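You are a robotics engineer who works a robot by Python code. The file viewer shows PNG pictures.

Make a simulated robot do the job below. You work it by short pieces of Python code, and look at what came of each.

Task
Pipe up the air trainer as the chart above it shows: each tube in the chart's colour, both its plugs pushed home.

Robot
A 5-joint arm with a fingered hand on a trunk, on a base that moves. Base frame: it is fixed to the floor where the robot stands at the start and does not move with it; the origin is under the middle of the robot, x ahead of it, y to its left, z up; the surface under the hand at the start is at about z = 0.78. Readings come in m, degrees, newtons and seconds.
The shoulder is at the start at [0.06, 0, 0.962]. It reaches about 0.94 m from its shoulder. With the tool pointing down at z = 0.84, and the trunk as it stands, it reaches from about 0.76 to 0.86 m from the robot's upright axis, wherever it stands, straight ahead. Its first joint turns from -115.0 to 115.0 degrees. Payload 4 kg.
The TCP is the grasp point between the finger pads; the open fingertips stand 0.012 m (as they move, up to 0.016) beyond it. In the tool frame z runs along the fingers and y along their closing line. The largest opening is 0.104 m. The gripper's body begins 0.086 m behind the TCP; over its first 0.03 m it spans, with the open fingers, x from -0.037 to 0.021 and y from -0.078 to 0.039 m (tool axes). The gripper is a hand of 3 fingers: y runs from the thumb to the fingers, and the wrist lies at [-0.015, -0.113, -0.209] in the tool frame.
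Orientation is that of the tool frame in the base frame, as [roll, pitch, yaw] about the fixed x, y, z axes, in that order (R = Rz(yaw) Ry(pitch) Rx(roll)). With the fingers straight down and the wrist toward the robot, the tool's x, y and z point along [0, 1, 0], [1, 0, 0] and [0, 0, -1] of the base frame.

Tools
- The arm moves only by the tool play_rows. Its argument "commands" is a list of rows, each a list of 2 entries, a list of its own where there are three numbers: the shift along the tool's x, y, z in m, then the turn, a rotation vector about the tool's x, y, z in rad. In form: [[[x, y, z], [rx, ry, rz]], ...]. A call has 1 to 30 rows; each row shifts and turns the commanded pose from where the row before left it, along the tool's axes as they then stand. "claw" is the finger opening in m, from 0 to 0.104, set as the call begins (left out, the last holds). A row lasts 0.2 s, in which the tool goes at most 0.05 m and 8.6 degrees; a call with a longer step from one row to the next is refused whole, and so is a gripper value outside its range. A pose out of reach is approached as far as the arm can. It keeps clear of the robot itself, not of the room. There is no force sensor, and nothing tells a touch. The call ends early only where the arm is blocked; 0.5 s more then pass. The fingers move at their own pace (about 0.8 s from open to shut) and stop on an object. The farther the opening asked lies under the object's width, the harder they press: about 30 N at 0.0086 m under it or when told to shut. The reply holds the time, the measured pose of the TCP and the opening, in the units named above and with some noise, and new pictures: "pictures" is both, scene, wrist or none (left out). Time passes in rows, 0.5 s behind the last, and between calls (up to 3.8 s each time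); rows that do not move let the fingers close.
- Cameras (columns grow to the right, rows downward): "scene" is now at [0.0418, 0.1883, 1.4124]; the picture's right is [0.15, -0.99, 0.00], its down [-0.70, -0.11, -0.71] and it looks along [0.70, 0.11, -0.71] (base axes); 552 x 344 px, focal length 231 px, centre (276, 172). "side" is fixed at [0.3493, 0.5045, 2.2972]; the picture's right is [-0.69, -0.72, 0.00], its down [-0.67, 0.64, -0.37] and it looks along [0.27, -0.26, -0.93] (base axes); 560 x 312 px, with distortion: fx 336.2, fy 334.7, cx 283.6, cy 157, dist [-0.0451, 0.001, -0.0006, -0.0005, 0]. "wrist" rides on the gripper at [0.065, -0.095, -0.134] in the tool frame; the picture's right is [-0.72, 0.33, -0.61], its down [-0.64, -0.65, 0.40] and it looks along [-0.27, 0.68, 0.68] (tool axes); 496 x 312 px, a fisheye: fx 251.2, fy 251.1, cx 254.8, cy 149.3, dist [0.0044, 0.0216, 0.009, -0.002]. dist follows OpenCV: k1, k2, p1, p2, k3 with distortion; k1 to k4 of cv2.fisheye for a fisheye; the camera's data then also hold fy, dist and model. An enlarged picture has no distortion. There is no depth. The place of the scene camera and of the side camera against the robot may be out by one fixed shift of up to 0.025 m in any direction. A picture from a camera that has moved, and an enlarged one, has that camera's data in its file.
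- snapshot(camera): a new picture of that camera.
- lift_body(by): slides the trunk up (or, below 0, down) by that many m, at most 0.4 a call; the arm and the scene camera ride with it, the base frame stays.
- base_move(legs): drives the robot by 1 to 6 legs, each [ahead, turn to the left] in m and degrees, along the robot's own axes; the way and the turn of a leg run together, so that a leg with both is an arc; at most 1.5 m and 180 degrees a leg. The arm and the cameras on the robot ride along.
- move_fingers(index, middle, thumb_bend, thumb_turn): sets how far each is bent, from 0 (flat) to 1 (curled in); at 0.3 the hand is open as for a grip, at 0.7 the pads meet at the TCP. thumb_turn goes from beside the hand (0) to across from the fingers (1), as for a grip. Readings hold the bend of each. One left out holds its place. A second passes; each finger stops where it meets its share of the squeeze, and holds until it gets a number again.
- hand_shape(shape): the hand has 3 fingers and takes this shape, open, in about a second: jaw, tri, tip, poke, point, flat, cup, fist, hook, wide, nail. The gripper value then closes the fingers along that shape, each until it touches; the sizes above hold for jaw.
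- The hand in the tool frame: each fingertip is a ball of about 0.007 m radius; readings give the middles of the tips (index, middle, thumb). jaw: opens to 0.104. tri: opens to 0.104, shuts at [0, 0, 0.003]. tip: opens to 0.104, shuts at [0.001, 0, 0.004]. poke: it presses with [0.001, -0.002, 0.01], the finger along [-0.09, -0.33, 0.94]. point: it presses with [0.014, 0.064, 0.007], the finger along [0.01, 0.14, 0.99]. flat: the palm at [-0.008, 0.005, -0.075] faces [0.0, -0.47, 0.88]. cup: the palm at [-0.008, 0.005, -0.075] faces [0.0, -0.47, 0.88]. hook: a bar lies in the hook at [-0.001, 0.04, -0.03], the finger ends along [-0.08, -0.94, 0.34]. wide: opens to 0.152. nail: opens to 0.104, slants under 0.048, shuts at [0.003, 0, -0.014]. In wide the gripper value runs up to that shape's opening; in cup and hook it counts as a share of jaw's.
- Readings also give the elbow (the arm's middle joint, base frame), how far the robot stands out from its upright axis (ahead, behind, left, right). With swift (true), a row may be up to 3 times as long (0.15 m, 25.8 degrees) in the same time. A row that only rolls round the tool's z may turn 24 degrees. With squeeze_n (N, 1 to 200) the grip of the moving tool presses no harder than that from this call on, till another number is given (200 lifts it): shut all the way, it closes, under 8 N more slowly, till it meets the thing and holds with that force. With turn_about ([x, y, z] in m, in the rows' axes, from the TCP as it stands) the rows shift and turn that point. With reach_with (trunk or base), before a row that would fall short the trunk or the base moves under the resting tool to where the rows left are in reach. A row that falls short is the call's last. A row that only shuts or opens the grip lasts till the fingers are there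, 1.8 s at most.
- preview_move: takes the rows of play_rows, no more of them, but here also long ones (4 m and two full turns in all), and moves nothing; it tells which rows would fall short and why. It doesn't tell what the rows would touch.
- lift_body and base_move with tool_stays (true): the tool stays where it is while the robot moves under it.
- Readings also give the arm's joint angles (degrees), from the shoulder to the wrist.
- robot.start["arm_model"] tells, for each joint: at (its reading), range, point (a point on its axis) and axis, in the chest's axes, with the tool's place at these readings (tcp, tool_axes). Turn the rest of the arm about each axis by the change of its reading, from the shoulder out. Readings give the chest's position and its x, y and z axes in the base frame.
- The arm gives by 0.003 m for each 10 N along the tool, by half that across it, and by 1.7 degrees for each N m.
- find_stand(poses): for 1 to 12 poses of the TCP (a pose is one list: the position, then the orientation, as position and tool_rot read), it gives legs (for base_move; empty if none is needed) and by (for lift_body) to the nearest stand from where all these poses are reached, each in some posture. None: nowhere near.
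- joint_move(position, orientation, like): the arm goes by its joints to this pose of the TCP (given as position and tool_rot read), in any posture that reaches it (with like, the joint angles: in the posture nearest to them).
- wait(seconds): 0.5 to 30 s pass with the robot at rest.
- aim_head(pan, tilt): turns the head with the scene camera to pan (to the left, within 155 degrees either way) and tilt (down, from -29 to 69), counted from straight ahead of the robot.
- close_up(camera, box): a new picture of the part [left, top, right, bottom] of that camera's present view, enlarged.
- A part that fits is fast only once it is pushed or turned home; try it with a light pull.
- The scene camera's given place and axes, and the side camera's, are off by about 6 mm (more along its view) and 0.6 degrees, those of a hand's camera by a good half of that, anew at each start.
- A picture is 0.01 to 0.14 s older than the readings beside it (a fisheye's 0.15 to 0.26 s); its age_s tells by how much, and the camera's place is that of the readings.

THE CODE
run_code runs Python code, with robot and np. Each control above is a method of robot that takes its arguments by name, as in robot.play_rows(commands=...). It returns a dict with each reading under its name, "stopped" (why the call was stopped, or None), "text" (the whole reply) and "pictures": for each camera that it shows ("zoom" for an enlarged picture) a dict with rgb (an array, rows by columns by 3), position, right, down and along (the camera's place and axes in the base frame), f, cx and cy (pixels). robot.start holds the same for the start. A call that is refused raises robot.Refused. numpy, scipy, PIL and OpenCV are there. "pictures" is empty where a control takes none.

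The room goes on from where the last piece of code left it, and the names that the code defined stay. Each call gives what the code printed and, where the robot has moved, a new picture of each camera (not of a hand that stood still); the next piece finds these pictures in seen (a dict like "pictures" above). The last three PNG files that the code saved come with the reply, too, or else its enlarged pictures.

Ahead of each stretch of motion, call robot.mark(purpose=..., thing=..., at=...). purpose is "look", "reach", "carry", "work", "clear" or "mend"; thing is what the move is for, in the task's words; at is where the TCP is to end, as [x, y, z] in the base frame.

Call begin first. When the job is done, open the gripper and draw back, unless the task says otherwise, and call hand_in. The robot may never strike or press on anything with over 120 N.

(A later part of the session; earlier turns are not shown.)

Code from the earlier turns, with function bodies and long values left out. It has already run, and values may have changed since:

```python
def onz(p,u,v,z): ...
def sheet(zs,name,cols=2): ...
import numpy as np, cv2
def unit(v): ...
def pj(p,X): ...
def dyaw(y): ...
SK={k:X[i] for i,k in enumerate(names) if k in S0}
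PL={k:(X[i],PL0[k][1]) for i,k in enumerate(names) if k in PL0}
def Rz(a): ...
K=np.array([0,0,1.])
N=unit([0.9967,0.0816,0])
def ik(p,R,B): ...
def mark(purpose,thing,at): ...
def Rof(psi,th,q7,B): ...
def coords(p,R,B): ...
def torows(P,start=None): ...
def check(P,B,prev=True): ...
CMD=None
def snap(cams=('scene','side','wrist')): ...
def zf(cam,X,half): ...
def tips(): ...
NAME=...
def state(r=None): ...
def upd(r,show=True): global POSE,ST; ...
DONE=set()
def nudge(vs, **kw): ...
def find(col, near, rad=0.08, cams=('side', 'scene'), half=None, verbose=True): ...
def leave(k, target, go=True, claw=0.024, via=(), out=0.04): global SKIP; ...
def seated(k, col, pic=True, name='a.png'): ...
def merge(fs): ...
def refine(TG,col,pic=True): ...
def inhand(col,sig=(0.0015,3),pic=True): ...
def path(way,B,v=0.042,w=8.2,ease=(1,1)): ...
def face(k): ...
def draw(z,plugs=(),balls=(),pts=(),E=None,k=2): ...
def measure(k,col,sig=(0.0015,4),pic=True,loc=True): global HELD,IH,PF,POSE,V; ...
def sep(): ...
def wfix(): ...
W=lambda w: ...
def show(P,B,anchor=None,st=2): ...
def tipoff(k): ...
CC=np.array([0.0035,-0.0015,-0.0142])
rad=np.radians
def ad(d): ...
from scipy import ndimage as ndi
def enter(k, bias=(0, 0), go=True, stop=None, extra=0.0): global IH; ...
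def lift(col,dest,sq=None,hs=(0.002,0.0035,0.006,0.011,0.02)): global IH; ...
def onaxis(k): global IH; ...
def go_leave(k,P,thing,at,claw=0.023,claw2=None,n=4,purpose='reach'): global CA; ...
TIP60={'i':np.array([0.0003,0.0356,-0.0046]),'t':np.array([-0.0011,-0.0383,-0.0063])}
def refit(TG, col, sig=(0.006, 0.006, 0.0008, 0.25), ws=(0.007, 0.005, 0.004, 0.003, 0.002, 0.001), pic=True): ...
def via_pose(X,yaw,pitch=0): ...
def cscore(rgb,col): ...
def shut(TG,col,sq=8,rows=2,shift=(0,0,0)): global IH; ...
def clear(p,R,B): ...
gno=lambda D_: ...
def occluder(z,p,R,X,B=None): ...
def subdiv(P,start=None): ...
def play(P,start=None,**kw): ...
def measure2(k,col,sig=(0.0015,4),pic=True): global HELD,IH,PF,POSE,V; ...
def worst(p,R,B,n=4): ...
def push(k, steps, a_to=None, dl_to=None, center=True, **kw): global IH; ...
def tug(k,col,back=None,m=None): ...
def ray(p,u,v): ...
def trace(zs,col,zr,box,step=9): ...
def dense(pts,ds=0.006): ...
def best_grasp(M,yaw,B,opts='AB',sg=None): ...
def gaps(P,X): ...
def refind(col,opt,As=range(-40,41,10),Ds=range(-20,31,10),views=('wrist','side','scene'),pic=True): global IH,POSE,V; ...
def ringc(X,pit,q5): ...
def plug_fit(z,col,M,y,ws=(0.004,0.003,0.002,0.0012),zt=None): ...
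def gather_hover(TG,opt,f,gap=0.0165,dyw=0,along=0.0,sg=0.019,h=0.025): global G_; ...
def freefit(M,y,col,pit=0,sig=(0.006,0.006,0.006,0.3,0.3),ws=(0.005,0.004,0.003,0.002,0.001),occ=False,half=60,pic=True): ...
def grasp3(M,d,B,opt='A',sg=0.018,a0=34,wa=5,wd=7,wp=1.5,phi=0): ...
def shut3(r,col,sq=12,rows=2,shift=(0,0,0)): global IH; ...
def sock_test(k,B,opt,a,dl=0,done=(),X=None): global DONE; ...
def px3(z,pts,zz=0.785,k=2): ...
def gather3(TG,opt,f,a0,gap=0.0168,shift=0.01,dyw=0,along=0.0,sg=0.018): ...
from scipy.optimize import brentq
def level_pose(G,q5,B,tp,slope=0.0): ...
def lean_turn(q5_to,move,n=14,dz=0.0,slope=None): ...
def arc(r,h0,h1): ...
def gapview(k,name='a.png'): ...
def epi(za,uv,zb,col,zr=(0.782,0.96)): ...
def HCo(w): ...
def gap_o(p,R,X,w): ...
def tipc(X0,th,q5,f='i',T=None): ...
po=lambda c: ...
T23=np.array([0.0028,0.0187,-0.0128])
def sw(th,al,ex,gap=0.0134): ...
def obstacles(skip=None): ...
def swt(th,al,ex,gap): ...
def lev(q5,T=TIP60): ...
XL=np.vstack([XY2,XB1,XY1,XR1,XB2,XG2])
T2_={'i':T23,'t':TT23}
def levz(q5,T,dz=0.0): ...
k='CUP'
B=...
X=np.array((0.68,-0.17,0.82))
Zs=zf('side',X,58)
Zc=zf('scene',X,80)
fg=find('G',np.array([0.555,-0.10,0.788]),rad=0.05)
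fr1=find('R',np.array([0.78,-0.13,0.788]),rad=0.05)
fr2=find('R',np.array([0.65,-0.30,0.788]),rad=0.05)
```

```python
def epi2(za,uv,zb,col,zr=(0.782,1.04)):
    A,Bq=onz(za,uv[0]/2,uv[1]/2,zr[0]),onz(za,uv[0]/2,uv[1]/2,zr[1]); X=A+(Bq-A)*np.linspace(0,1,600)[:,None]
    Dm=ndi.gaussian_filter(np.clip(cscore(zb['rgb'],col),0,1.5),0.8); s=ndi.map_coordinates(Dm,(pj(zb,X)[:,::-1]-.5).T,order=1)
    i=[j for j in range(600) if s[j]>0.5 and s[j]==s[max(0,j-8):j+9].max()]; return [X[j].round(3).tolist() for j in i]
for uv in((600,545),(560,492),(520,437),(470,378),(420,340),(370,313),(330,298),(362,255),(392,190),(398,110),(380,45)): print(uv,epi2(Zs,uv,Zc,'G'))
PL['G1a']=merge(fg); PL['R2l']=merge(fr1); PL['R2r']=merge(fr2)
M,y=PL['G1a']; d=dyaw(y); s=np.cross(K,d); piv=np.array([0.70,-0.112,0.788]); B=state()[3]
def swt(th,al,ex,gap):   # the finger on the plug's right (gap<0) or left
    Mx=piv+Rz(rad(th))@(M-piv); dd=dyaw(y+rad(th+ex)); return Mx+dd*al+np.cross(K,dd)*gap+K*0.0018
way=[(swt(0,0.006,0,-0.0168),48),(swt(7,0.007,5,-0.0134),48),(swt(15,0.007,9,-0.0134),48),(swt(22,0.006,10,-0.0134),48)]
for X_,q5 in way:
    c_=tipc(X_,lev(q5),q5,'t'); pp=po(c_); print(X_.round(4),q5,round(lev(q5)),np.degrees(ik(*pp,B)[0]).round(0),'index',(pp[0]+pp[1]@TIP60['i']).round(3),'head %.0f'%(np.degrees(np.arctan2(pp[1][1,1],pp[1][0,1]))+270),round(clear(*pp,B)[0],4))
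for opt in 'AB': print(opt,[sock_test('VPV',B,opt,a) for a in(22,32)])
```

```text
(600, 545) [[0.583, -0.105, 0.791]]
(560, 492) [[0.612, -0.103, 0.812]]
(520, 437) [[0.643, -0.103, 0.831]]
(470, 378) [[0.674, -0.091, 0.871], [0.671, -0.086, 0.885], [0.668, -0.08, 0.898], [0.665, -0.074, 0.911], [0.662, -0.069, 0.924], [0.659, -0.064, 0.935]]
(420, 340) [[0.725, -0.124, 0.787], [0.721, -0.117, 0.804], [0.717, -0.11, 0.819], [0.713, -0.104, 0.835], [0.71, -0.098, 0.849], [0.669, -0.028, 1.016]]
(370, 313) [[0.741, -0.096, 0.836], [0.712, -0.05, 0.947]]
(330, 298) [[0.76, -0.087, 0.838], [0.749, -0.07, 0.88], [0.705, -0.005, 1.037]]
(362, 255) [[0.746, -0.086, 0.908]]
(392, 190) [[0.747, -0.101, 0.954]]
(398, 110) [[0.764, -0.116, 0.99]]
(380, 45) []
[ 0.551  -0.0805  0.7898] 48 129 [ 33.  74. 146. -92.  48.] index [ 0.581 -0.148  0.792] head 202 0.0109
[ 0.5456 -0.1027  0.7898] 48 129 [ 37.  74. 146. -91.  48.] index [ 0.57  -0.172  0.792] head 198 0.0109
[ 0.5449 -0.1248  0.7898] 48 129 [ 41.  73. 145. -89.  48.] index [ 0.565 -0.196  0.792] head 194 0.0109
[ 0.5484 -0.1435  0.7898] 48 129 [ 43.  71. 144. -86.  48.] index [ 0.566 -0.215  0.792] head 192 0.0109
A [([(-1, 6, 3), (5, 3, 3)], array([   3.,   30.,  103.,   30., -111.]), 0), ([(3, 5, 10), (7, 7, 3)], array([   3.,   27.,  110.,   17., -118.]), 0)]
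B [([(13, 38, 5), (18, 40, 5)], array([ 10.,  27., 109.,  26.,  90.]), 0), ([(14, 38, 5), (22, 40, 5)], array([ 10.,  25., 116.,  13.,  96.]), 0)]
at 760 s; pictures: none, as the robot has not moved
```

```python
XG1=dense([SK['CUP']-N*.032,(0.79,-0.125,1.018),(0.764,-0.116,0.99),(0.747,-0.101,0.954),(0.746,-0.086,0.908),(0.749,-0.072,0.885),(0.728,-0.075,0.875),(0.70,-0.085,0.872),(0.674,-0.093,0.858),(0.643,-0.103,0.831),(0.612,-0.103,0.81),(0.583,-0.105,0.793),(0.567,-0.102,0.788)]); print(len(XG1)*.006)
sheet([draw(Zs,pts=XG1[::2],k=1),draw(Zc,pts=XG1[::2],k=1)],'a.png',2)
def levb(q5,T=TIP60,dz=0.0): return np.degrees(brentq(lambda th:(Rof(0,th,rad(q5),np.zeros(4))@(T['i']-T['t']))[2]-dz,rad(185),rad(265)))
for th_ in(0,12,22):
  Mx=piv+Rz(rad(th_))@(M-piv)
  for q5 in(-135,-128,-120):
    c_=tipc(Mx+K*0.002,levb(q5,T2_),q5,T=CC); pp=po(c_); dd=np.cross(K,pp[1][:,1]); print(th_,Mx.round(3),q5,np.degrees(ik(*pp,B)[0]).round(0),'head %.0f a %.0f'%(np.degrees(np.arctan2(dd[1],dd[0]))%360,np.degrees(np.arcsin(pp[1][:,2]@unit(dd)))),np.round(clear(*pp,B)[:2],4),gap_o(*pp,XG1[:-10],.06),gap_o(*pp,XL,.06))
```

```text
0.41400000000000003
0 [ 0.552 -0.098  0.788] -135 [  18.   69.   97.   65. -135.] head 219 a 33 [0.0003 0.0564] (-14, 15) (45, 15)
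0 [ 0.552 -0.098  0.788] -128 [  18.   72.   93.   70. -128.] head 215 a 40 [-0.      0.0501] (-19, 13) (45, 15)
0 [ 0.552 -0.098  0.788] -120 [  18.   76.   87.   77. -120.] head 210 a 48 [-0.0012  0.0491] (-30, 13) (50, 15)
12 [ 0.553 -0.129  0.788] -135 [  24.   69.   94.   67. -135.] head 213 a 33 [0.0003 0.0733] (10, 12) (90, 15)
12 [ 0.553 -0.129  0.788] -128 [  23.   72.   90.   72. -128.] head 209 a 40 [-0.      0.0671] (1, 12) (90, 15)
12 [ 0.553 -0.129  0.788] -120 [  23.   77.   84.   79. -120.] head 204 a 48 [-0.0012  0.0653] (-10, 12) (95, 15)
22 [ 0.558 -0.155  0.788] -135 [  27.   71.   90.   70. -135.] head 209 a 33 [0.0003 0.0833] (20, 11) (123, 15)
22 [ 0.558 -0.155  0.788] -128 [  27.   74.   86.   75. -128.] head 205 a 40 [-0.      0.0791] (11, 11) (121, 11)
22 [ 0.558 -0.155  0.788] -120 [  27.   78.   79.   82. -120.] head 200 a 48 [-0.0012  0.0755] (2, 11) (118, 11)
at 760 s; pictures: a.png
```

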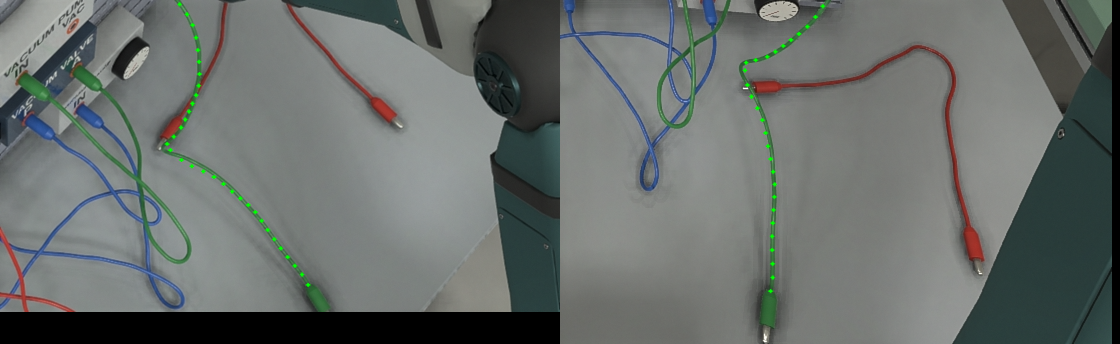

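```python
way=[(swt(0,0.004,0,-0.0168),-152),(swt(7,0.006,4,-0.0134),-146),(swt(14,0.006,8,-0.0134),-139),(swt(20,0.006,9,-0.0134),-134)]
cs=[tipc(X_,levb(q5,dz=-0.002),q5,'i') for X_,q5 in way]
for c_ in cs:
    pp=po(c_); dd=np.cross(K,pp[1][:,1]); print(c_[:3].round(3),np.degrees(ik(*pp,B)[0]).round(0),'head %.0f a %.0f'%(np.degrees(np.arctan2(dd[1],dd[0]))%360,np.degrees(np.arcsin(pp[1][:,2]@unit(dd)))),np.round(clear(*pp,B)[:2],4),gap_o(*pp,XG1[:-3],.06),(pp[0]+pp[1]@TIP60['t']).round(3))
ch=cs[0]+[0,0,0.026,0,0]
P=leave(k,ch,go=False,via=[W([0.765,-0.19,1.06,160,55]),W([0.65,-0.235,0.97,180,-40]),W([0.565,-0.17,0.87,208,-125])],out=0.04)
print([gap_o(*x,XG1,.05)[0] for x in P]); print([round(clear(*x,B)[1]*1000) for x in P]); print([gap_o(*x,XL,.05)[0] for x in P]); print(robot.preview_move(commands=torows(P[-30:]))['text'][:200] if len(P)>30 else '')
```

```text
[ 0.58  -0.104  0.786] [  18.   61.  103.   55. -152.] head 231 a 17 [0.014  0.0589] (-6, 15) [ 0.612 -0.126  0.792]
[ 0.57  -0.13   0.786] [  23.   63.  101.   58. -146.] head 222 a 22 [0.0139 0.066 ] (7, 8) [ 0.598 -0.156  0.792]
[ 0.564 -0.153  0.786] [  26.   65.   96.   63. -139.] head 213 a 27 [0.0136 0.0792] (12, 9) [ 0.588 -0.182  0.792]
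[ 0.562 -0.171  0.786] [  29.   68.   91.   67. -134.] head 207 a 31 [0.0132 0.0918] (18, 9) [ 0.583 -0.203  0.792]
rows 36 min table 0.040 panel 0.008 far 0.000 qmin [  18.   19.  105.   13. -152.] qmax [ 34.  57. 117.  57.  93.]
every row is in reach
[-1, 13, 34, 47, 56, 64, 73, 82, 90, 99, 108, 117, 120, 123, 117, 109, 103, 98, 94, 92, 91, 93, 94, 90, 84, 82, 82, 83, 79, 73, 67, 59, 46, 27, 12, 6]
[-4, 8, 29, 47, 54, 60, 68, 77, 84, 91, 94, 95, 95, 93, 93, 95, 100, 106, 110, 114, 116, 121, 127, 136, 142, 139, 135, 131, 122, 111, 99, 85, 71, 58, 52, 50]
[109, 120, 140, 155, 164, 171, 177, 183, 188, 193, 198, 203, 208, 208, 207, 202, 194, 186, 179, 172, 167, 162, 158, 151, 147, 142, 137, 129, 123, 117, 111, 103, 94, 83, 70, 62]
every row is in reach
fingertips at the last pose, as now bent (base frame): [[0.569, -0.097, 0.825], [0.594, -0.085, 0.865], [0.587, -0.111, 0.827]]
at 760 s; pictures: scene, wrist, side
```

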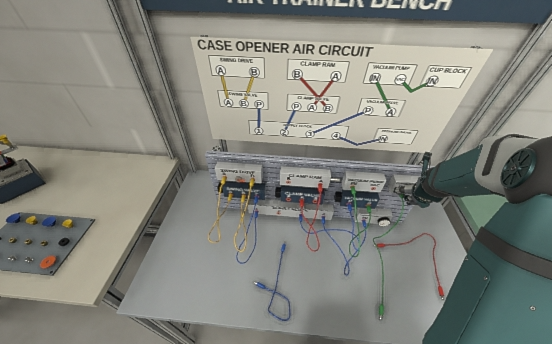

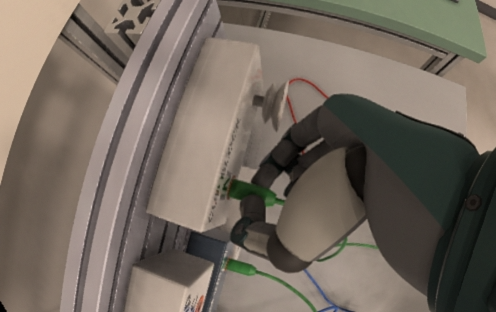

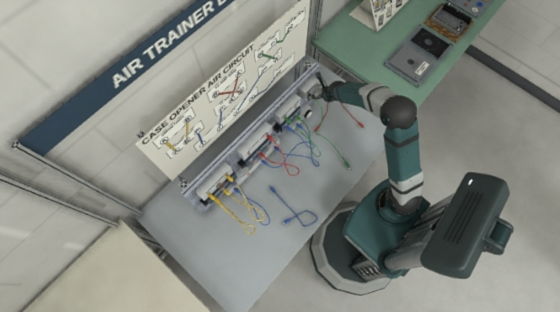

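```python
for th,q5 in((207,-135),(210,-125),(205,-120),(212,-140)):
    c_=tipc(way[0][0],th,q5,'i'); pp=po(c_); print(th,q5,gap_o(*pp,XG1[:-3],.06),round(clear(*pp,B)[0],4),(pp[0]+pp[1]@TIP60['t']).round(3))
ors=[(208,-128),(215,-130),(222,-132),(levb(-134,dz=-0.002),-134)]
cs=[tipc(X_,th,q5,'i') for (X_,_),(th,q5) in zip(way,ors)]; print([gap_o(*po(c_),XG1[:-3],.06) for c_ in cs])
ch=cs[0]+[0,0,0.026,0,0]
P=leave(k,ch,go=False,via=[W([0.765,-0.19,1.06,160,55]),W([0.655,-0.225,0.97,178,-30]),W([0.575,-0.165,0.88,200,-105])],out=0.04)
gg=[gap_o(*x,XG1[:-3],.05)[0] for x in P]; print(gg)
if min(gg[2:])>5:
    go_leave(k,P,'second plug of the last green tube',ch[:3],claw2=0.06); upd(robot.wait(seconds=0.5),show=False); snap()
    fs=find('G',M,rad=0.05); TG=refine(PL['G1a'],'G'); seated('CUP','G',pic=False)
```

```text
207 -135 (17, 8) 0.0145 [ 0.597 -0.136  0.812]
210 -125 (14, 8) 0.0141 [ 0.589 -0.141  0.812]
205 -120 (18, 8) 0.014 [ 0.583 -0.142  0.819]
212 -140 (14, 8) 0.0146 [ 0.603 -0.134  0.805]
[(16, 8), (13, 8), (10, 9), (18, 9)]
rows 32 min table 0.040 panel 0.008 far 0.000 qmin [  18.   19.  107.   13. -128.] qmax [ 34.  51. 117.  43.  93.]
every row is in reach
[-1, 13, 35, 48, 57, 65, 74, 82, 91, 99, 107, 114, 117, 114, 106, 99, 93, 89, 85, 83, 84, 84, 75, 68, 65, 65, 63, 55, 48, 40, 36, 36]
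  t 768.0 p [ 0.5715 -0.1116  0.8251] q [  18.   50.  115.   43. -128.] sep 75.2 give mm [1.5 0.2 2.8]
  found G side [ 0.5483 -0.0971  0.788 ] yaw -14.0 good edges 57
  found G scene [ 0.553  -0.0986  0.788 ] yaw 166.3 good edges 73
  refine mm [-0.5  2.7  0.1] deg 5.3 edges 100 res 0.63
  seated CUP [('side', [0.1, 0.3], 70), ('scene', [-0.4, 0.3], 69)]
at 769 s; pictures: scene, wrist, side, a.png
```

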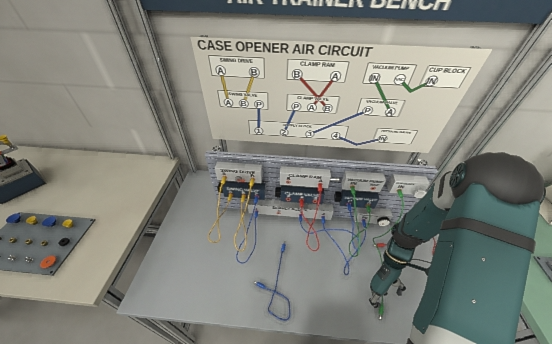

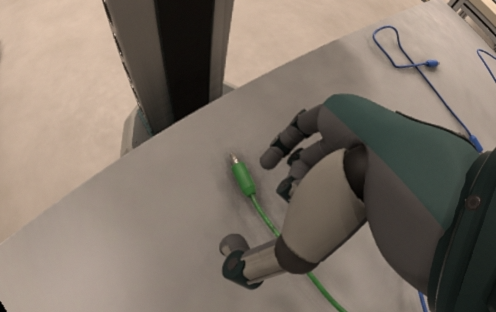

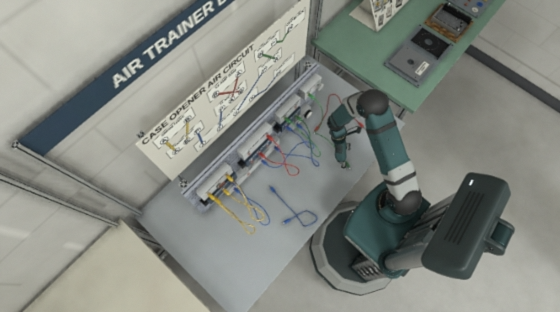

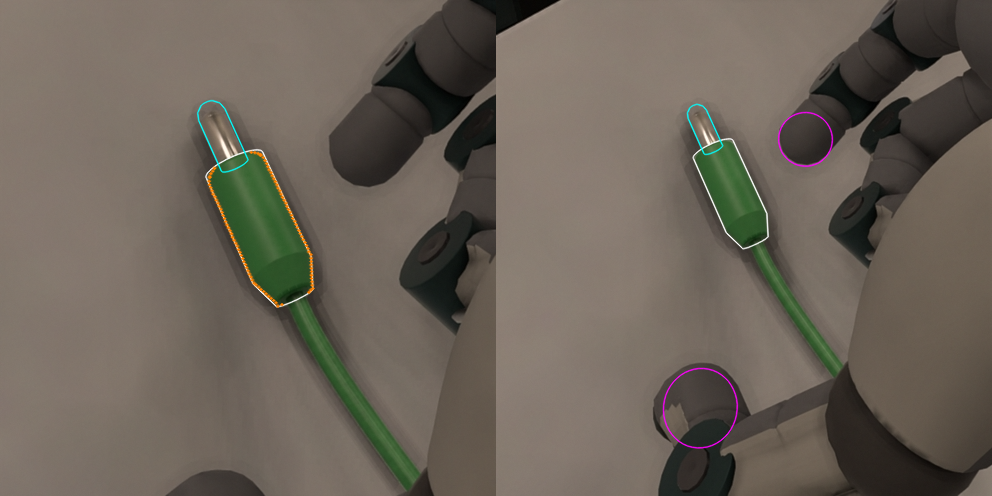

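```python
M,y=TG[0]*[1,1,0]+[0,0,0.788],TG[1]-rad(2); piv=np.array([0.705,-0.110,0.788])
way=[swt(0,0.004,0,-0.0172),swt(7,0.006,4,-0.0134),swt(14,0.006,8,-0.0134),swt(20,0.006,9,-0.0134)]
cs=[tipc(X_,th,q5,'i') for X_,(th,q5) in zip(way,ors)]; p,R,q,B=state(); c0=coords(p,R,B)
P=path([c0,cs[0]+[0,0,0.011,0,0],cs[0]],B,v=0.015); Pb=path(cs,B,v=0.013)
if check(P+Pb,B):
    mark('reach','second plug of the last green tube',Pb[-1][0]); play(P+Pb); upd(robot.wait(seconds=0.5),show=False); snap()
    T=tips(); y2=y+rad(29); d2=dyaw(y2); M2=T[0]+np.cross(K,d2)*0.0134-d2*0.006; M2[2]=0.788
    r1=freefit(M2,y2,'G',0,sig=(0.008,0.008,0.002,0.3,0.15),ws=(0.008,0.006,0.004,0.003,0.002,0.001),occ=True); r1=freefit(r1[0],r1[1],'G',r1[2],sig=(0.006,0.006,0.002,0.3,0.15),occ=True)
    X=np.array((0.64,-0.15,0.82)); sheet([draw(zf('side',X,45),k=1),draw(zf('scene',X,60),k=1)],'b.png',2)
```

```text
rows 11 min table 0.013 panel 0.076 far 0.000 qmin [  18.   51.   92.   40. -134.] qmax [  29.   67.  115.   67. -128.]
every row is in reach
  t 771.1 p [ 0.5606 -0.1722  0.786 ] q [  29.   68.   91.   68. -134.] sep 75.2 give mm [-0.4 -1.6 -0.3]
  free [ 0.5539 -0.149   0.787 ] yaw 184.5 pitch -8.1 edges 105 res 0.64 tips [[6.8, -12.4, 2.2], [-23.6, 56.4, 0.6]]
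  free [ 0.5538 -0.1489  0.7868] yaw 183.5 pitch -9.3 edges 104 res 0.59 tips [[6.9, -12.2, 2.5], [-24.8, 56.0, 0.1]]
at 772 s; pictures: scene, wrist, side, a.png, b.png
```

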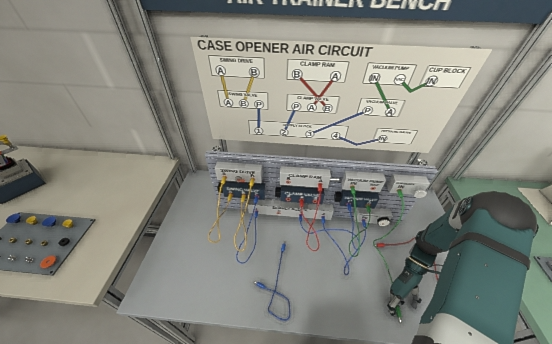

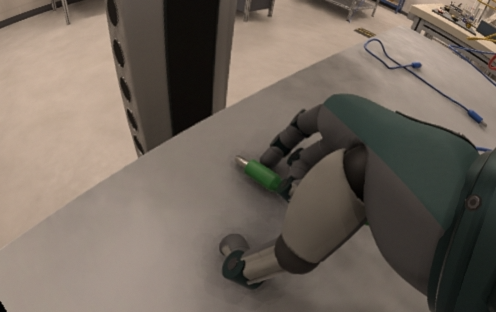

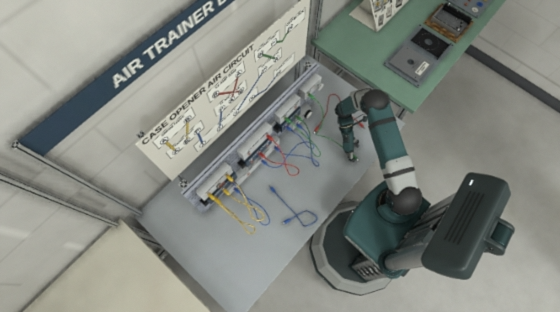

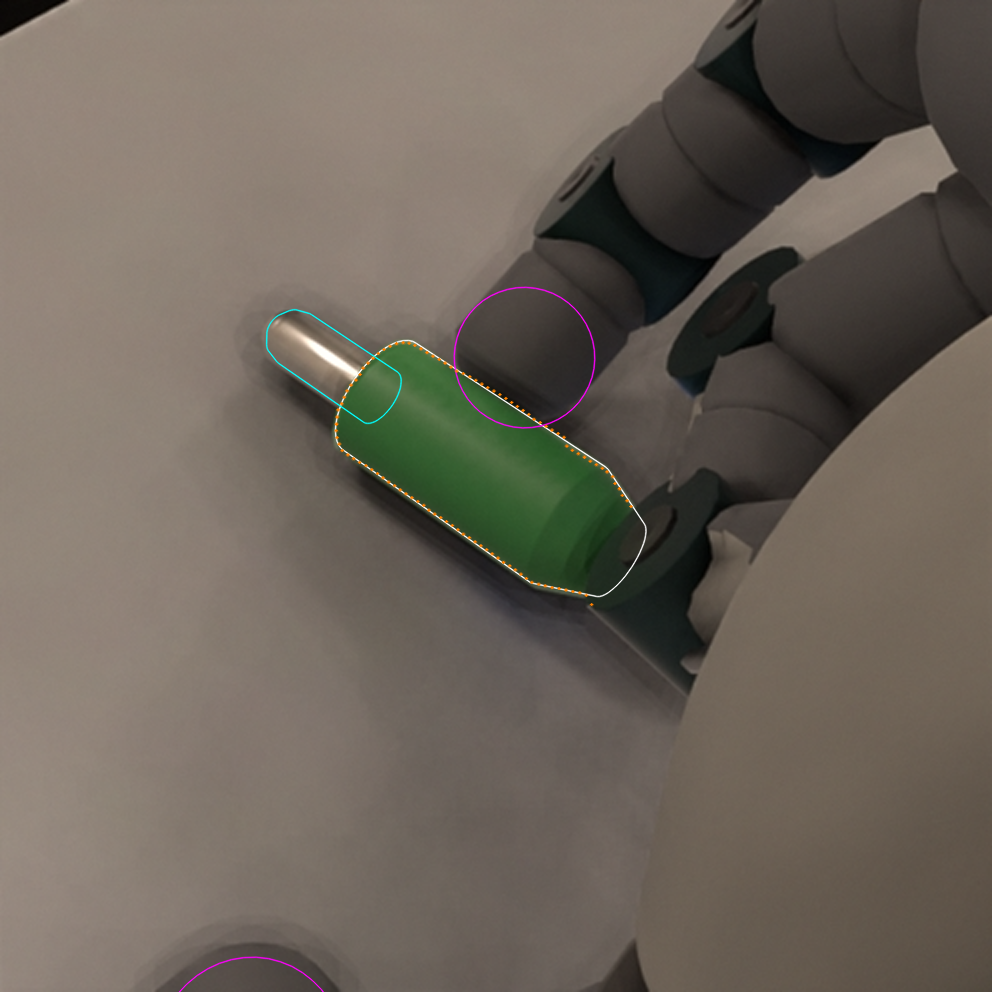

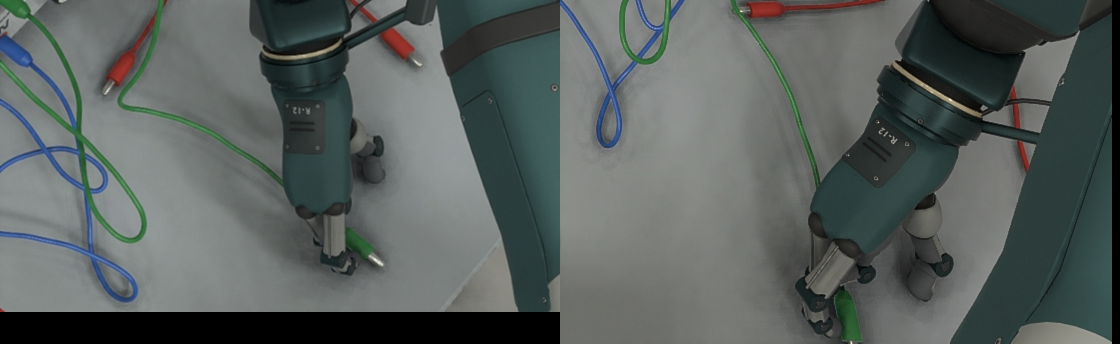

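```python
M,y=r1[0]*[1,1,0]+[0,0,0.788],r1[1]; piv=np.array([0.715,-0.105,0.788]); p,R,q,B=state(); c0=coords(p,R,B)
c1=tipc(swt(7,0.006,1,-0.0128),levb(-133,dz=-0.002),-133,'i')
Pb=path([c0,c1],B,v=0.013,ease=(1,0))
P2=[po(tipc(swt(13,0.004,2,-0.0128),levb(-133,T2_,-0.001),-133,T=TIP60['i']*.3+T23*.7)),po(tipc(swt(16,0.003,2,-0.0128),levb(-133,T2_,-0.001),-133,T=T23))]
if check(Pb+P2,B):
    mark('reach','second plug of the last green tube',P2[-1][0]); play(Pb); play(P2,start=Pb[-1],claw=0.023,squeeze_n=12); upd(robot.wait(seconds=0.5),show=False); snap()
    T=tips(); y2=y+rad(16); d2=dyaw(y2); M2=T[0]+np.cross(K,d2)*0.0128-d2*0.003; M2[2]=0.788
    r1=freefit(M2,y2,'G',rad(-6),sig=(0.008,0.008,0.002,0.3,0.15),ws=(0.008,0.006,0.004,0.003,0.002,0.001),occ=True); r1=freefit(r1[0],r1[1],'G',r1[2],sig=(0.006,0.006,0.002,0.3,0.15),occ=True)
    X=np.array((0.64,-0.17,0.82)); sheet([draw(zf('side',X,45),k=1),draw(zf('scene',X,60),k=1)],'b.png',2)
```

```text
rows 5 min table 0.002 panel 0.095 far 0.000 qmin [  29.   68.   81.   68. -134.] qmax [  33.   73.   91.   75. -133.]
every row is in reach
  t 772.7 p [ 0.5635 -0.1911  0.7866] q [  32.   69.   88.   70. -134.] sep 75.2 give mm [-1.1 -0.7  0.2]
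  t 773.7 p [ 0.5672 -0.2006  0.7778] q [  33.   73.   82.   75. -133.] sep 43.1 give mm [-0.4 -0.9  0.7]
  free [ 0.5764 -0.1965  0.7873] yaw 193.3 pitch -4.6 edges 84 res 0.44 tips [[7.5, -15.4, 4.6], [-0.3, 19.2, 3.3]]
  free [ 0.5763 -0.1965  0.7873] yaw 192.1 pitch -5.8 edges 73 res 0.36 tips [[7.7, -15.2, 4.8], [-0.8, 19.2, 3.1]]
at 775 s; pictures: scene, wrist, side, a.png, b.png
```

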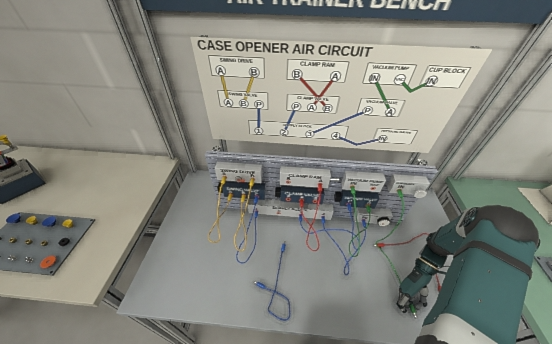

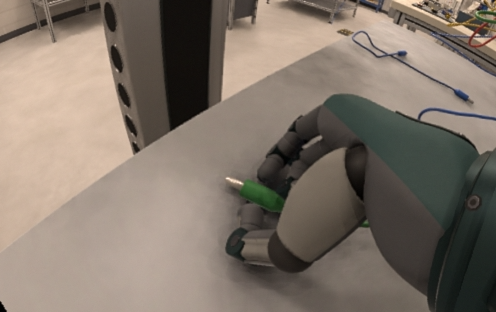

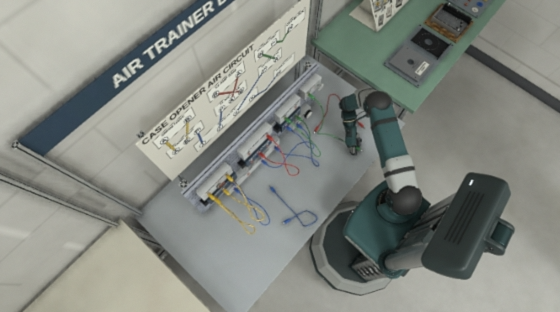

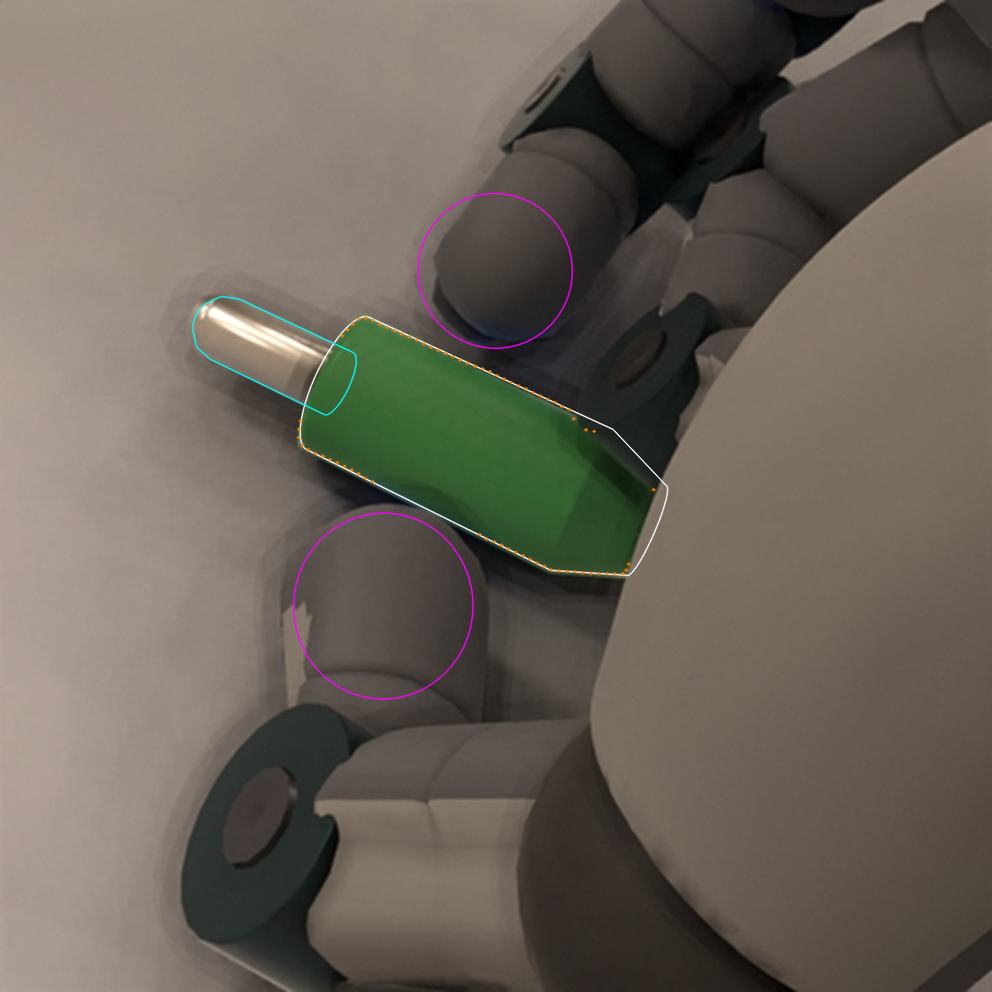

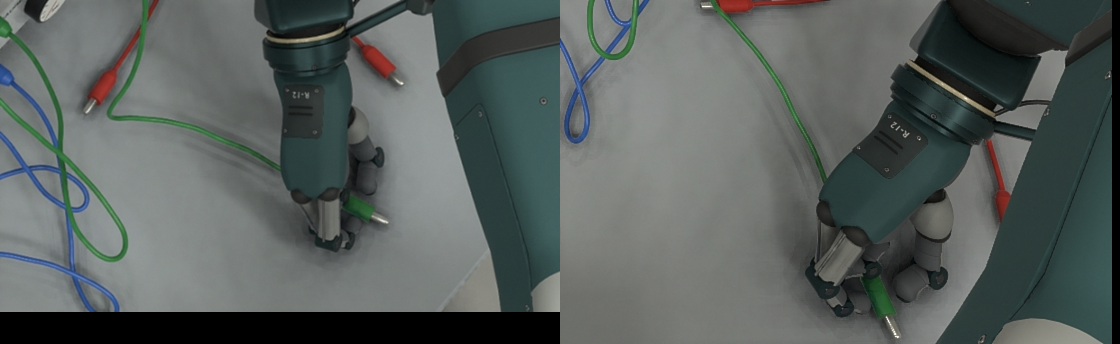

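```python
M,y,pt=r1; st=CMD; v=-dyaw(y)*0.0055-K*0.002+np.cross(K,dyaw(y))*0.0005
play([(st[0]+v*0.5,st[1]),(st[0]+v,st[1])],start=st); upd(robot.wait(seconds=0.5),show=False); snap()
r1=freefit(M,y,'G',pt,sig=(0.004,0.004,0.0015,0.2,0.15),ws=(0.004,0.003,0.002,0.001),occ=True,pic=False)
T=tips(); al=((T[0]+T[2])/2-r1[0])@dyaw(r1[1])*1000; zz=((T[0]+T[2])/2-r1[0])[2]*1000; print(al,zz,np.round(clear(*state()[:2],B)[0],4))
shut3(r1,'G',sq=14,shift=(np.clip(-2.2-al,-3,3),0,-np.clip(zz,0,1.2)))
```

```text
t 775.8 p [ 0.5717 -0.2008  0.7761] q [  32.   74.   80.   76. -133.] sep 36.8 give mm [-1.5 -1.7  1. ]
  free [ 0.5762 -0.1971  0.7872] yaw 192.7 pitch -5.2 edges 103 res 0.55 tips [[1.9, -15.9, 2.0], [-5.1, 20.2, 1.2]]
-1.4586752475668088 1.7572684488554868 0.0012
  t 777.1 p [ 0.5724 -0.2004  0.775 ] q [  32.   74.   80.   76. -132.] sep 24.8 give mm [-1.5 -1.4  1. ]
  sep 24.8 [[0.0037, 0.0106, -0.0128], [0.0026, -0.014, -0.0155]]
  fit: moved mm [-0.3 -0.   0. ] turned 6.0 pose [-0.4 -0.4  1.2] edges [('wrist', 74, 6, 0.59), ('side', 70, 1, 0.64), ('scene', 74, 1, 0.59)] tip sd [0.2 0.4 0.7]
  a 35.1 delta 0.2 sg 15.3 off [-0.7 -0.2  1. ]
at 777 s; pictures: scene, wrist, side, a.png
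```

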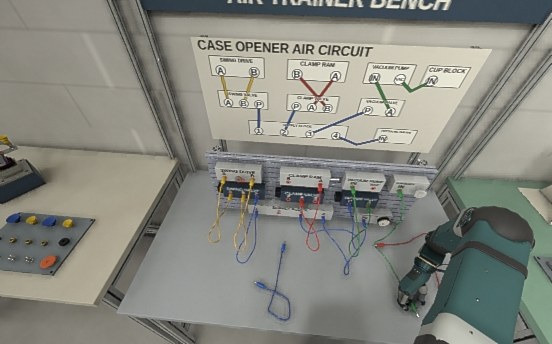

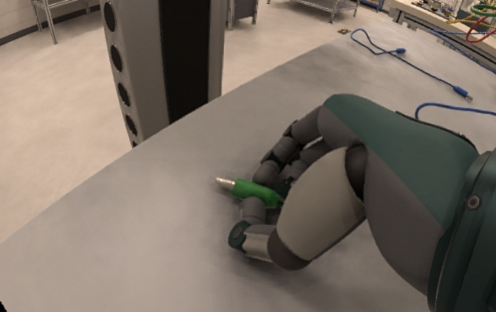

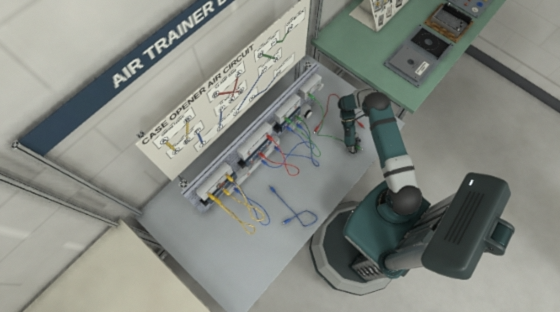

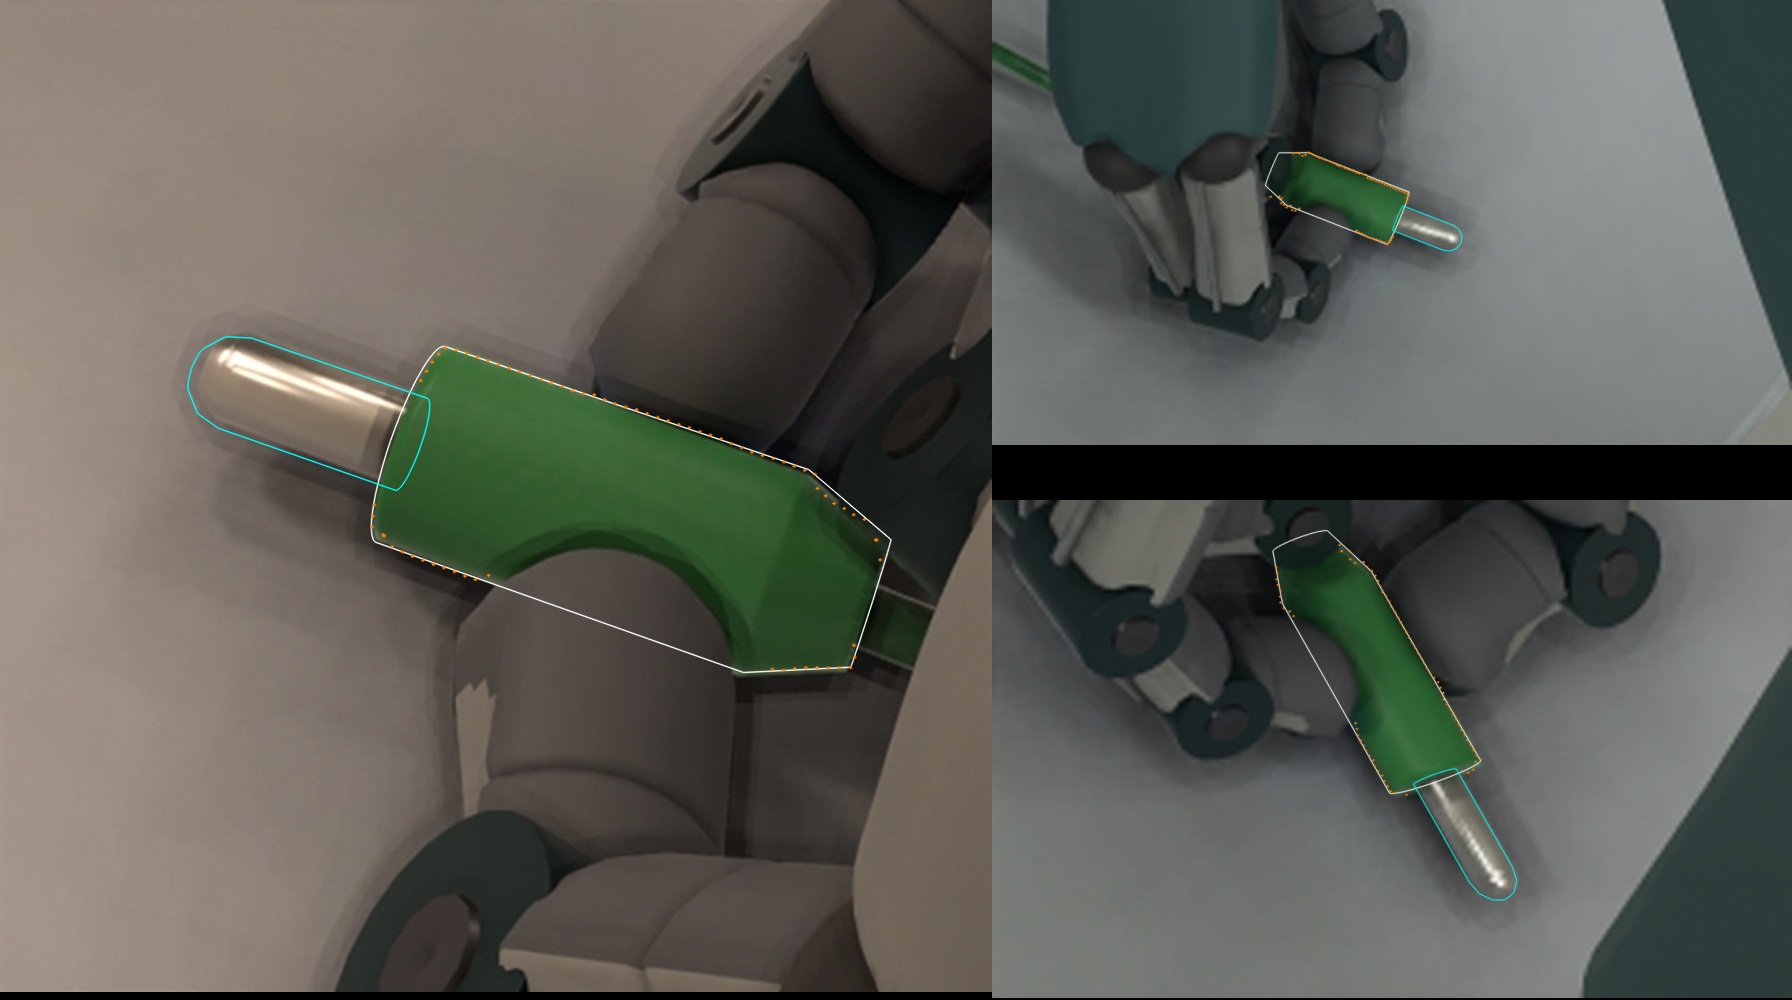

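```python
k='VPV'
if lift('G',k,sq=16,hs=(0.002,0.004,0.008,0.014)):
    p,R,q,B=state(); c0=coords(p,R,B); print(np.degrees(c0[3:]))
    way=[c0,W([0.575,-0.195,0.815,205,-105]),W([0.59,-0.175,0.825,183,-45]),W([0.62,-0.15,0.825,165,10]),W([0.665,-0.125,0.825,143,55])]
    P=path(way,B); ok=check(P,B); print(gaps(P,XL)); print(gaps(P,XG1[:36])); show(P,B,anchor=SK['CUP']-N*.03,st=3)
    X=np.array((0.66,-0.15,0.84)); sheet([draw(zf('side',X,50),pts=XG1[::3],k=1),draw(zf('scene',X,70),pts=XG1[::3],k=1)],'c.png',2)
```

```text
t 778.9 p [ 0.5724 -0.1999  0.7879] q [  32.   72.   82.   76. -132.] sep 23.1 give mm [-1.4 -1.  -0. ]
  fit: moved mm [-0.7  0.3  1.4] turned 3.2 pose [-0.4 -1.   1. ] edges [('wrist', 76, 3, 0.73), ('side', 73, 9, 1.15), ('scene', 75, 6, 0.77)] tip sd [0.2 0.4 0.7]
  a 34.2 delta -2.8 sg 15.5 off [-1.7 -0.3  2.5]
[ 229.5341 -132.6067]
rows 27 min table 0.018 panel 0.096 far 0.000 qmin [  27.   42.   85.  -45. -130.] qmax [ 32.  70. 139.  73.  55.]
every row is in reach
[149, 145, 140, 135, 132, 129, 126, 125, 125, 123, 123, 125, 122, 112, 103, 95, 88, 82, 77, 74, 72, 70, 69, 68, 67, 67, 67]
[98, 90, 84, 83, 85, 87, 90, 91, 93, 94, 93, 93, 93, 93, 95, 97, 98, 101, 103, 106, 106, 104, 104, 105, 98, 91, 88]
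[ 0.572 -0.201  0.792] [  32.   70.   85.   73. -130.] [0.018 0.096] head -156 pitch -0 len 0.335 dir -164/-43
[ 0.574 -0.197  0.811] [  31.   58.  100.   52. -113.] [0.025 0.102] head -168 pitch -3 len 0.320 dir -165/-40
[ 0.577 -0.191  0.819] [ 31.  52. 109.  38. -91.] [0.026 0.11 ] head 174 pitch -8 len 0.311 dir -165/-39
[ 0.583 -0.184  0.823] [ 30.  49. 113.  28. -68.] [0.027 0.12 ] head 153 pitch -14 len 0.304 dir -165/-39
[ 0.59  -0.175  0.825] [ 31.  46. 118.  19. -46.] [0.029 0.135] head 131 pitch -22 len 0.298 dir -166/-39
[ 0.6   -0.166  0.825] [ 31.  44. 122.   9. -23.] [0.033 0.153] head 106 pitch -28 len 0.292 dir -167/-40
[ 0.613 -0.155  0.825] [ 31.  43. 127.  -2.   1.] [0.038 0.167] head 79 pitch -29 len 0.286 dir -169/-41
[ 0.631 -0.143  0.825] [ 30.  43. 133. -17.  24.] [0.044 0.159] head 53 pitch -23 len 0.278 dir -172/-42
[ 0.655 -0.13   0.825] [ 28.  47. 138. -37.  47.] [0.046 0.156] head 32 pitch -10 len 0.267 dir -176/-45
[ 0.665 -0.125  0.825] [ 27.  49. 139. -45.  55.] [0.046 0.146] head 26 pitch -3 len 0.263 dir -177/-47
at 779 s; pictures: scene, wrist, side, a.png, b.png, c.png
```

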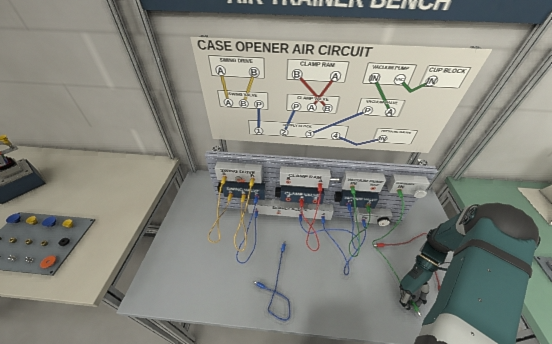

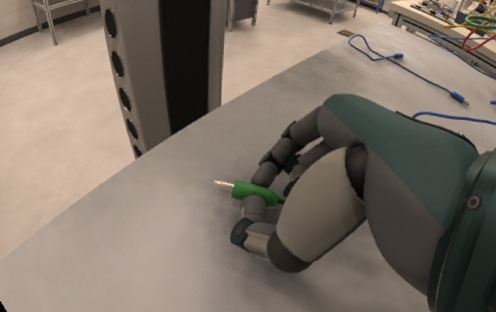

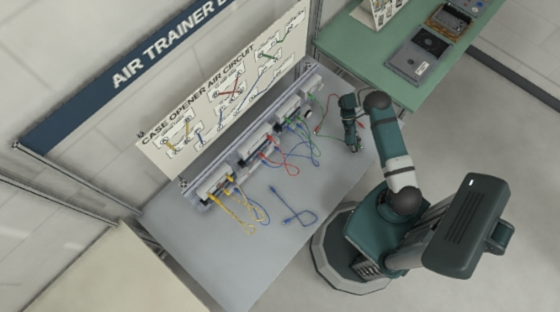

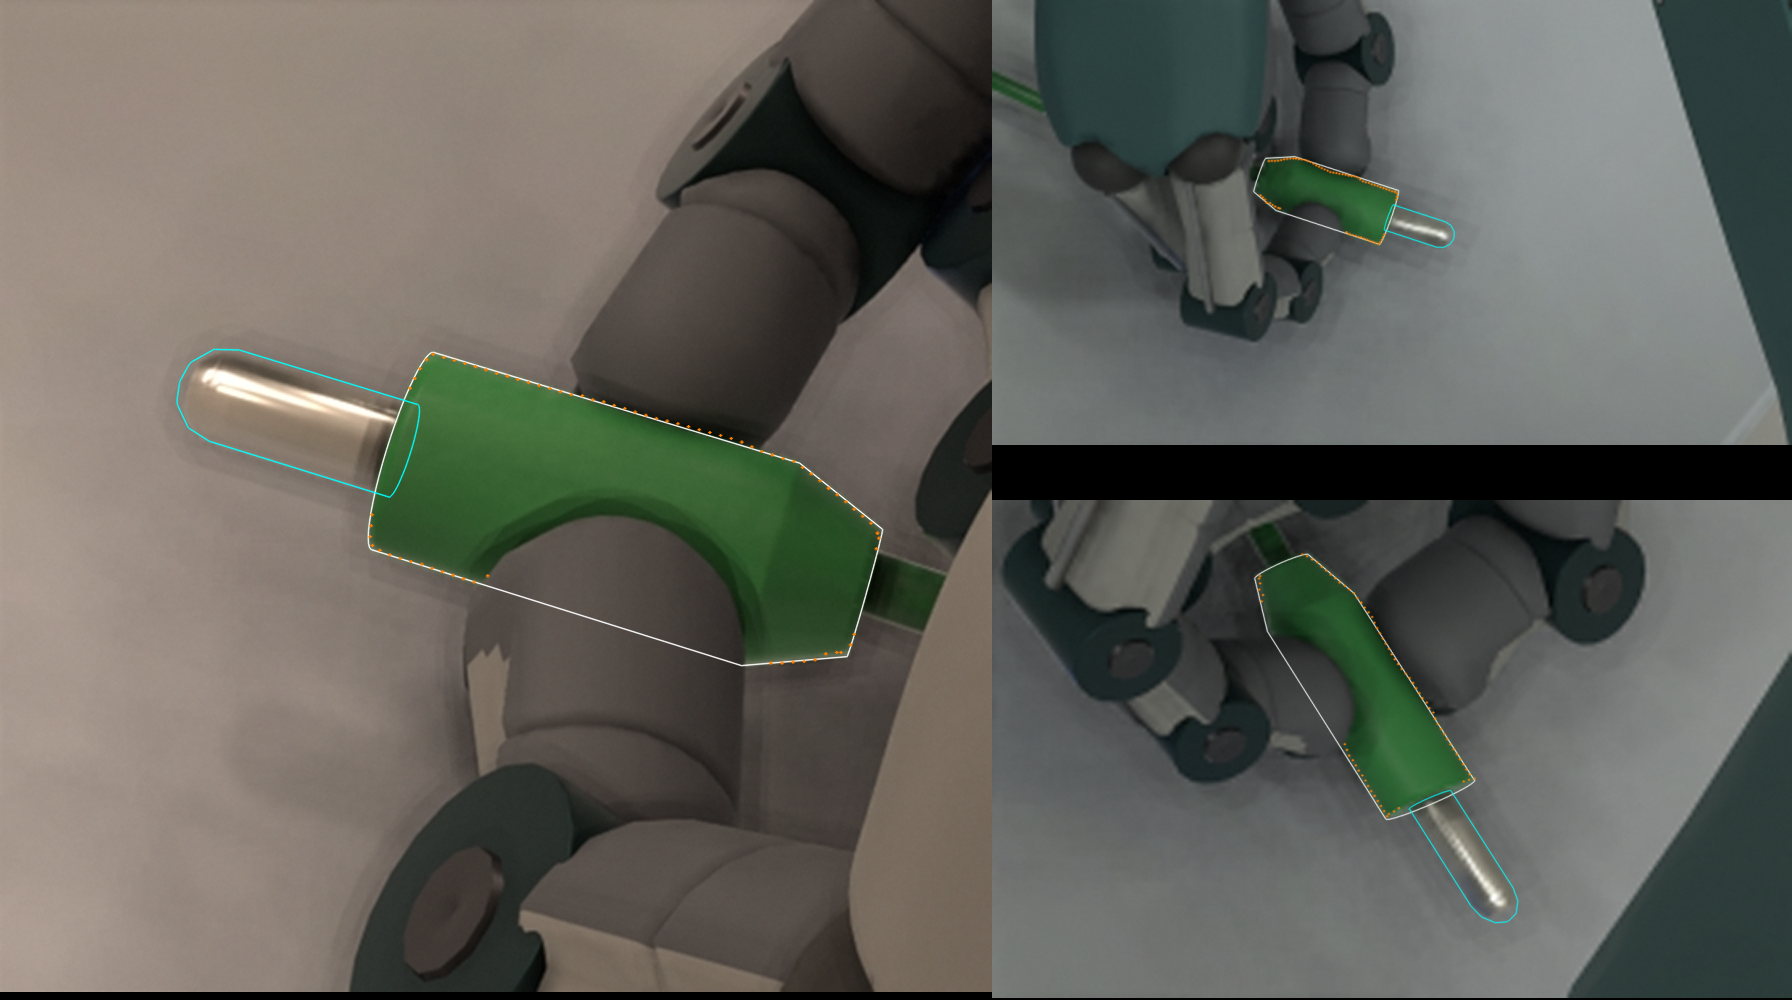

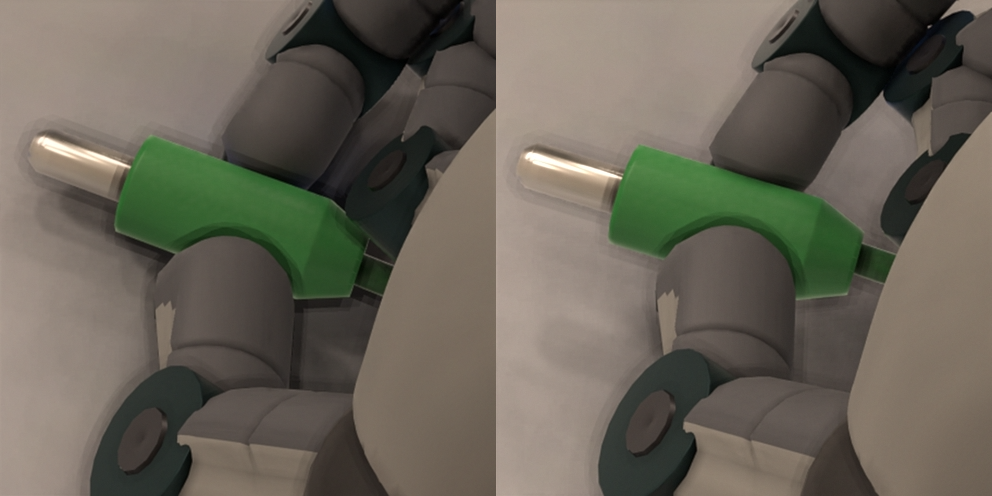

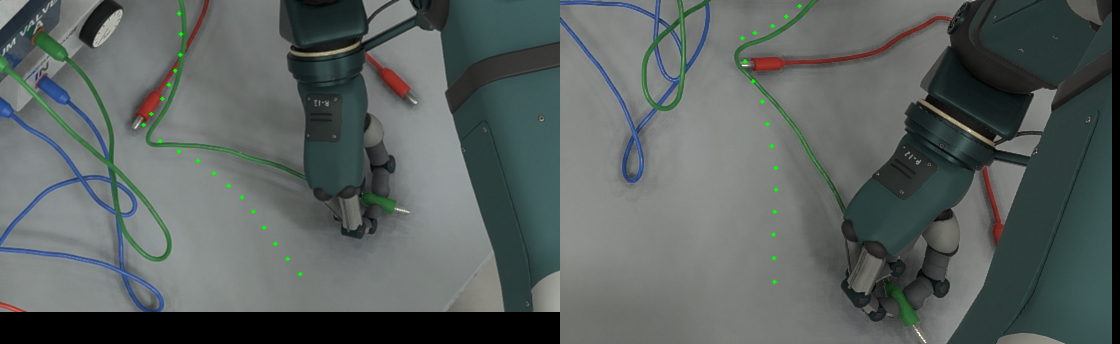

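```python
if ok:
    mark('carry','plug to socket '+NAME[k],P[-1][0]); play(P,start=CMD); wfix()
    if sep()>17: IH=inhand('G',sig=(0.002,12))
    else: print('LOST')
    X=np.array((0.68,-0.13,0.86)); Zs=zf('side',X,50); Zc=zf('scene',X,75); sheet([draw(Zs,k=2)],'b.png',1); sheet([draw(Zc,k=2)],'c.png',1)
```

```text
t 784.8 p [ 0.6642 -0.1258  0.8252] q [ 27.  49. 139. -46.  55.] sep 23.1 give mm [-0.9 -0.7  0.2]
  fit: moved mm [-0.4  0.6  1.4] turned 1.6 pose [ 0.6 -0.8  0.8] edges [('wrist', 74, 2, 0.61), ('side', 18, 27, 0.48), ('scene', 35, 2, 0.57)] tip sd [0.3 0.6 1.1]
  a 33.3 delta -4.2 sg 15.9 off [-2.4  0.3  3.7]
at 785 s; pictures: scene, wrist, side, a.png, b.png, c.png
```

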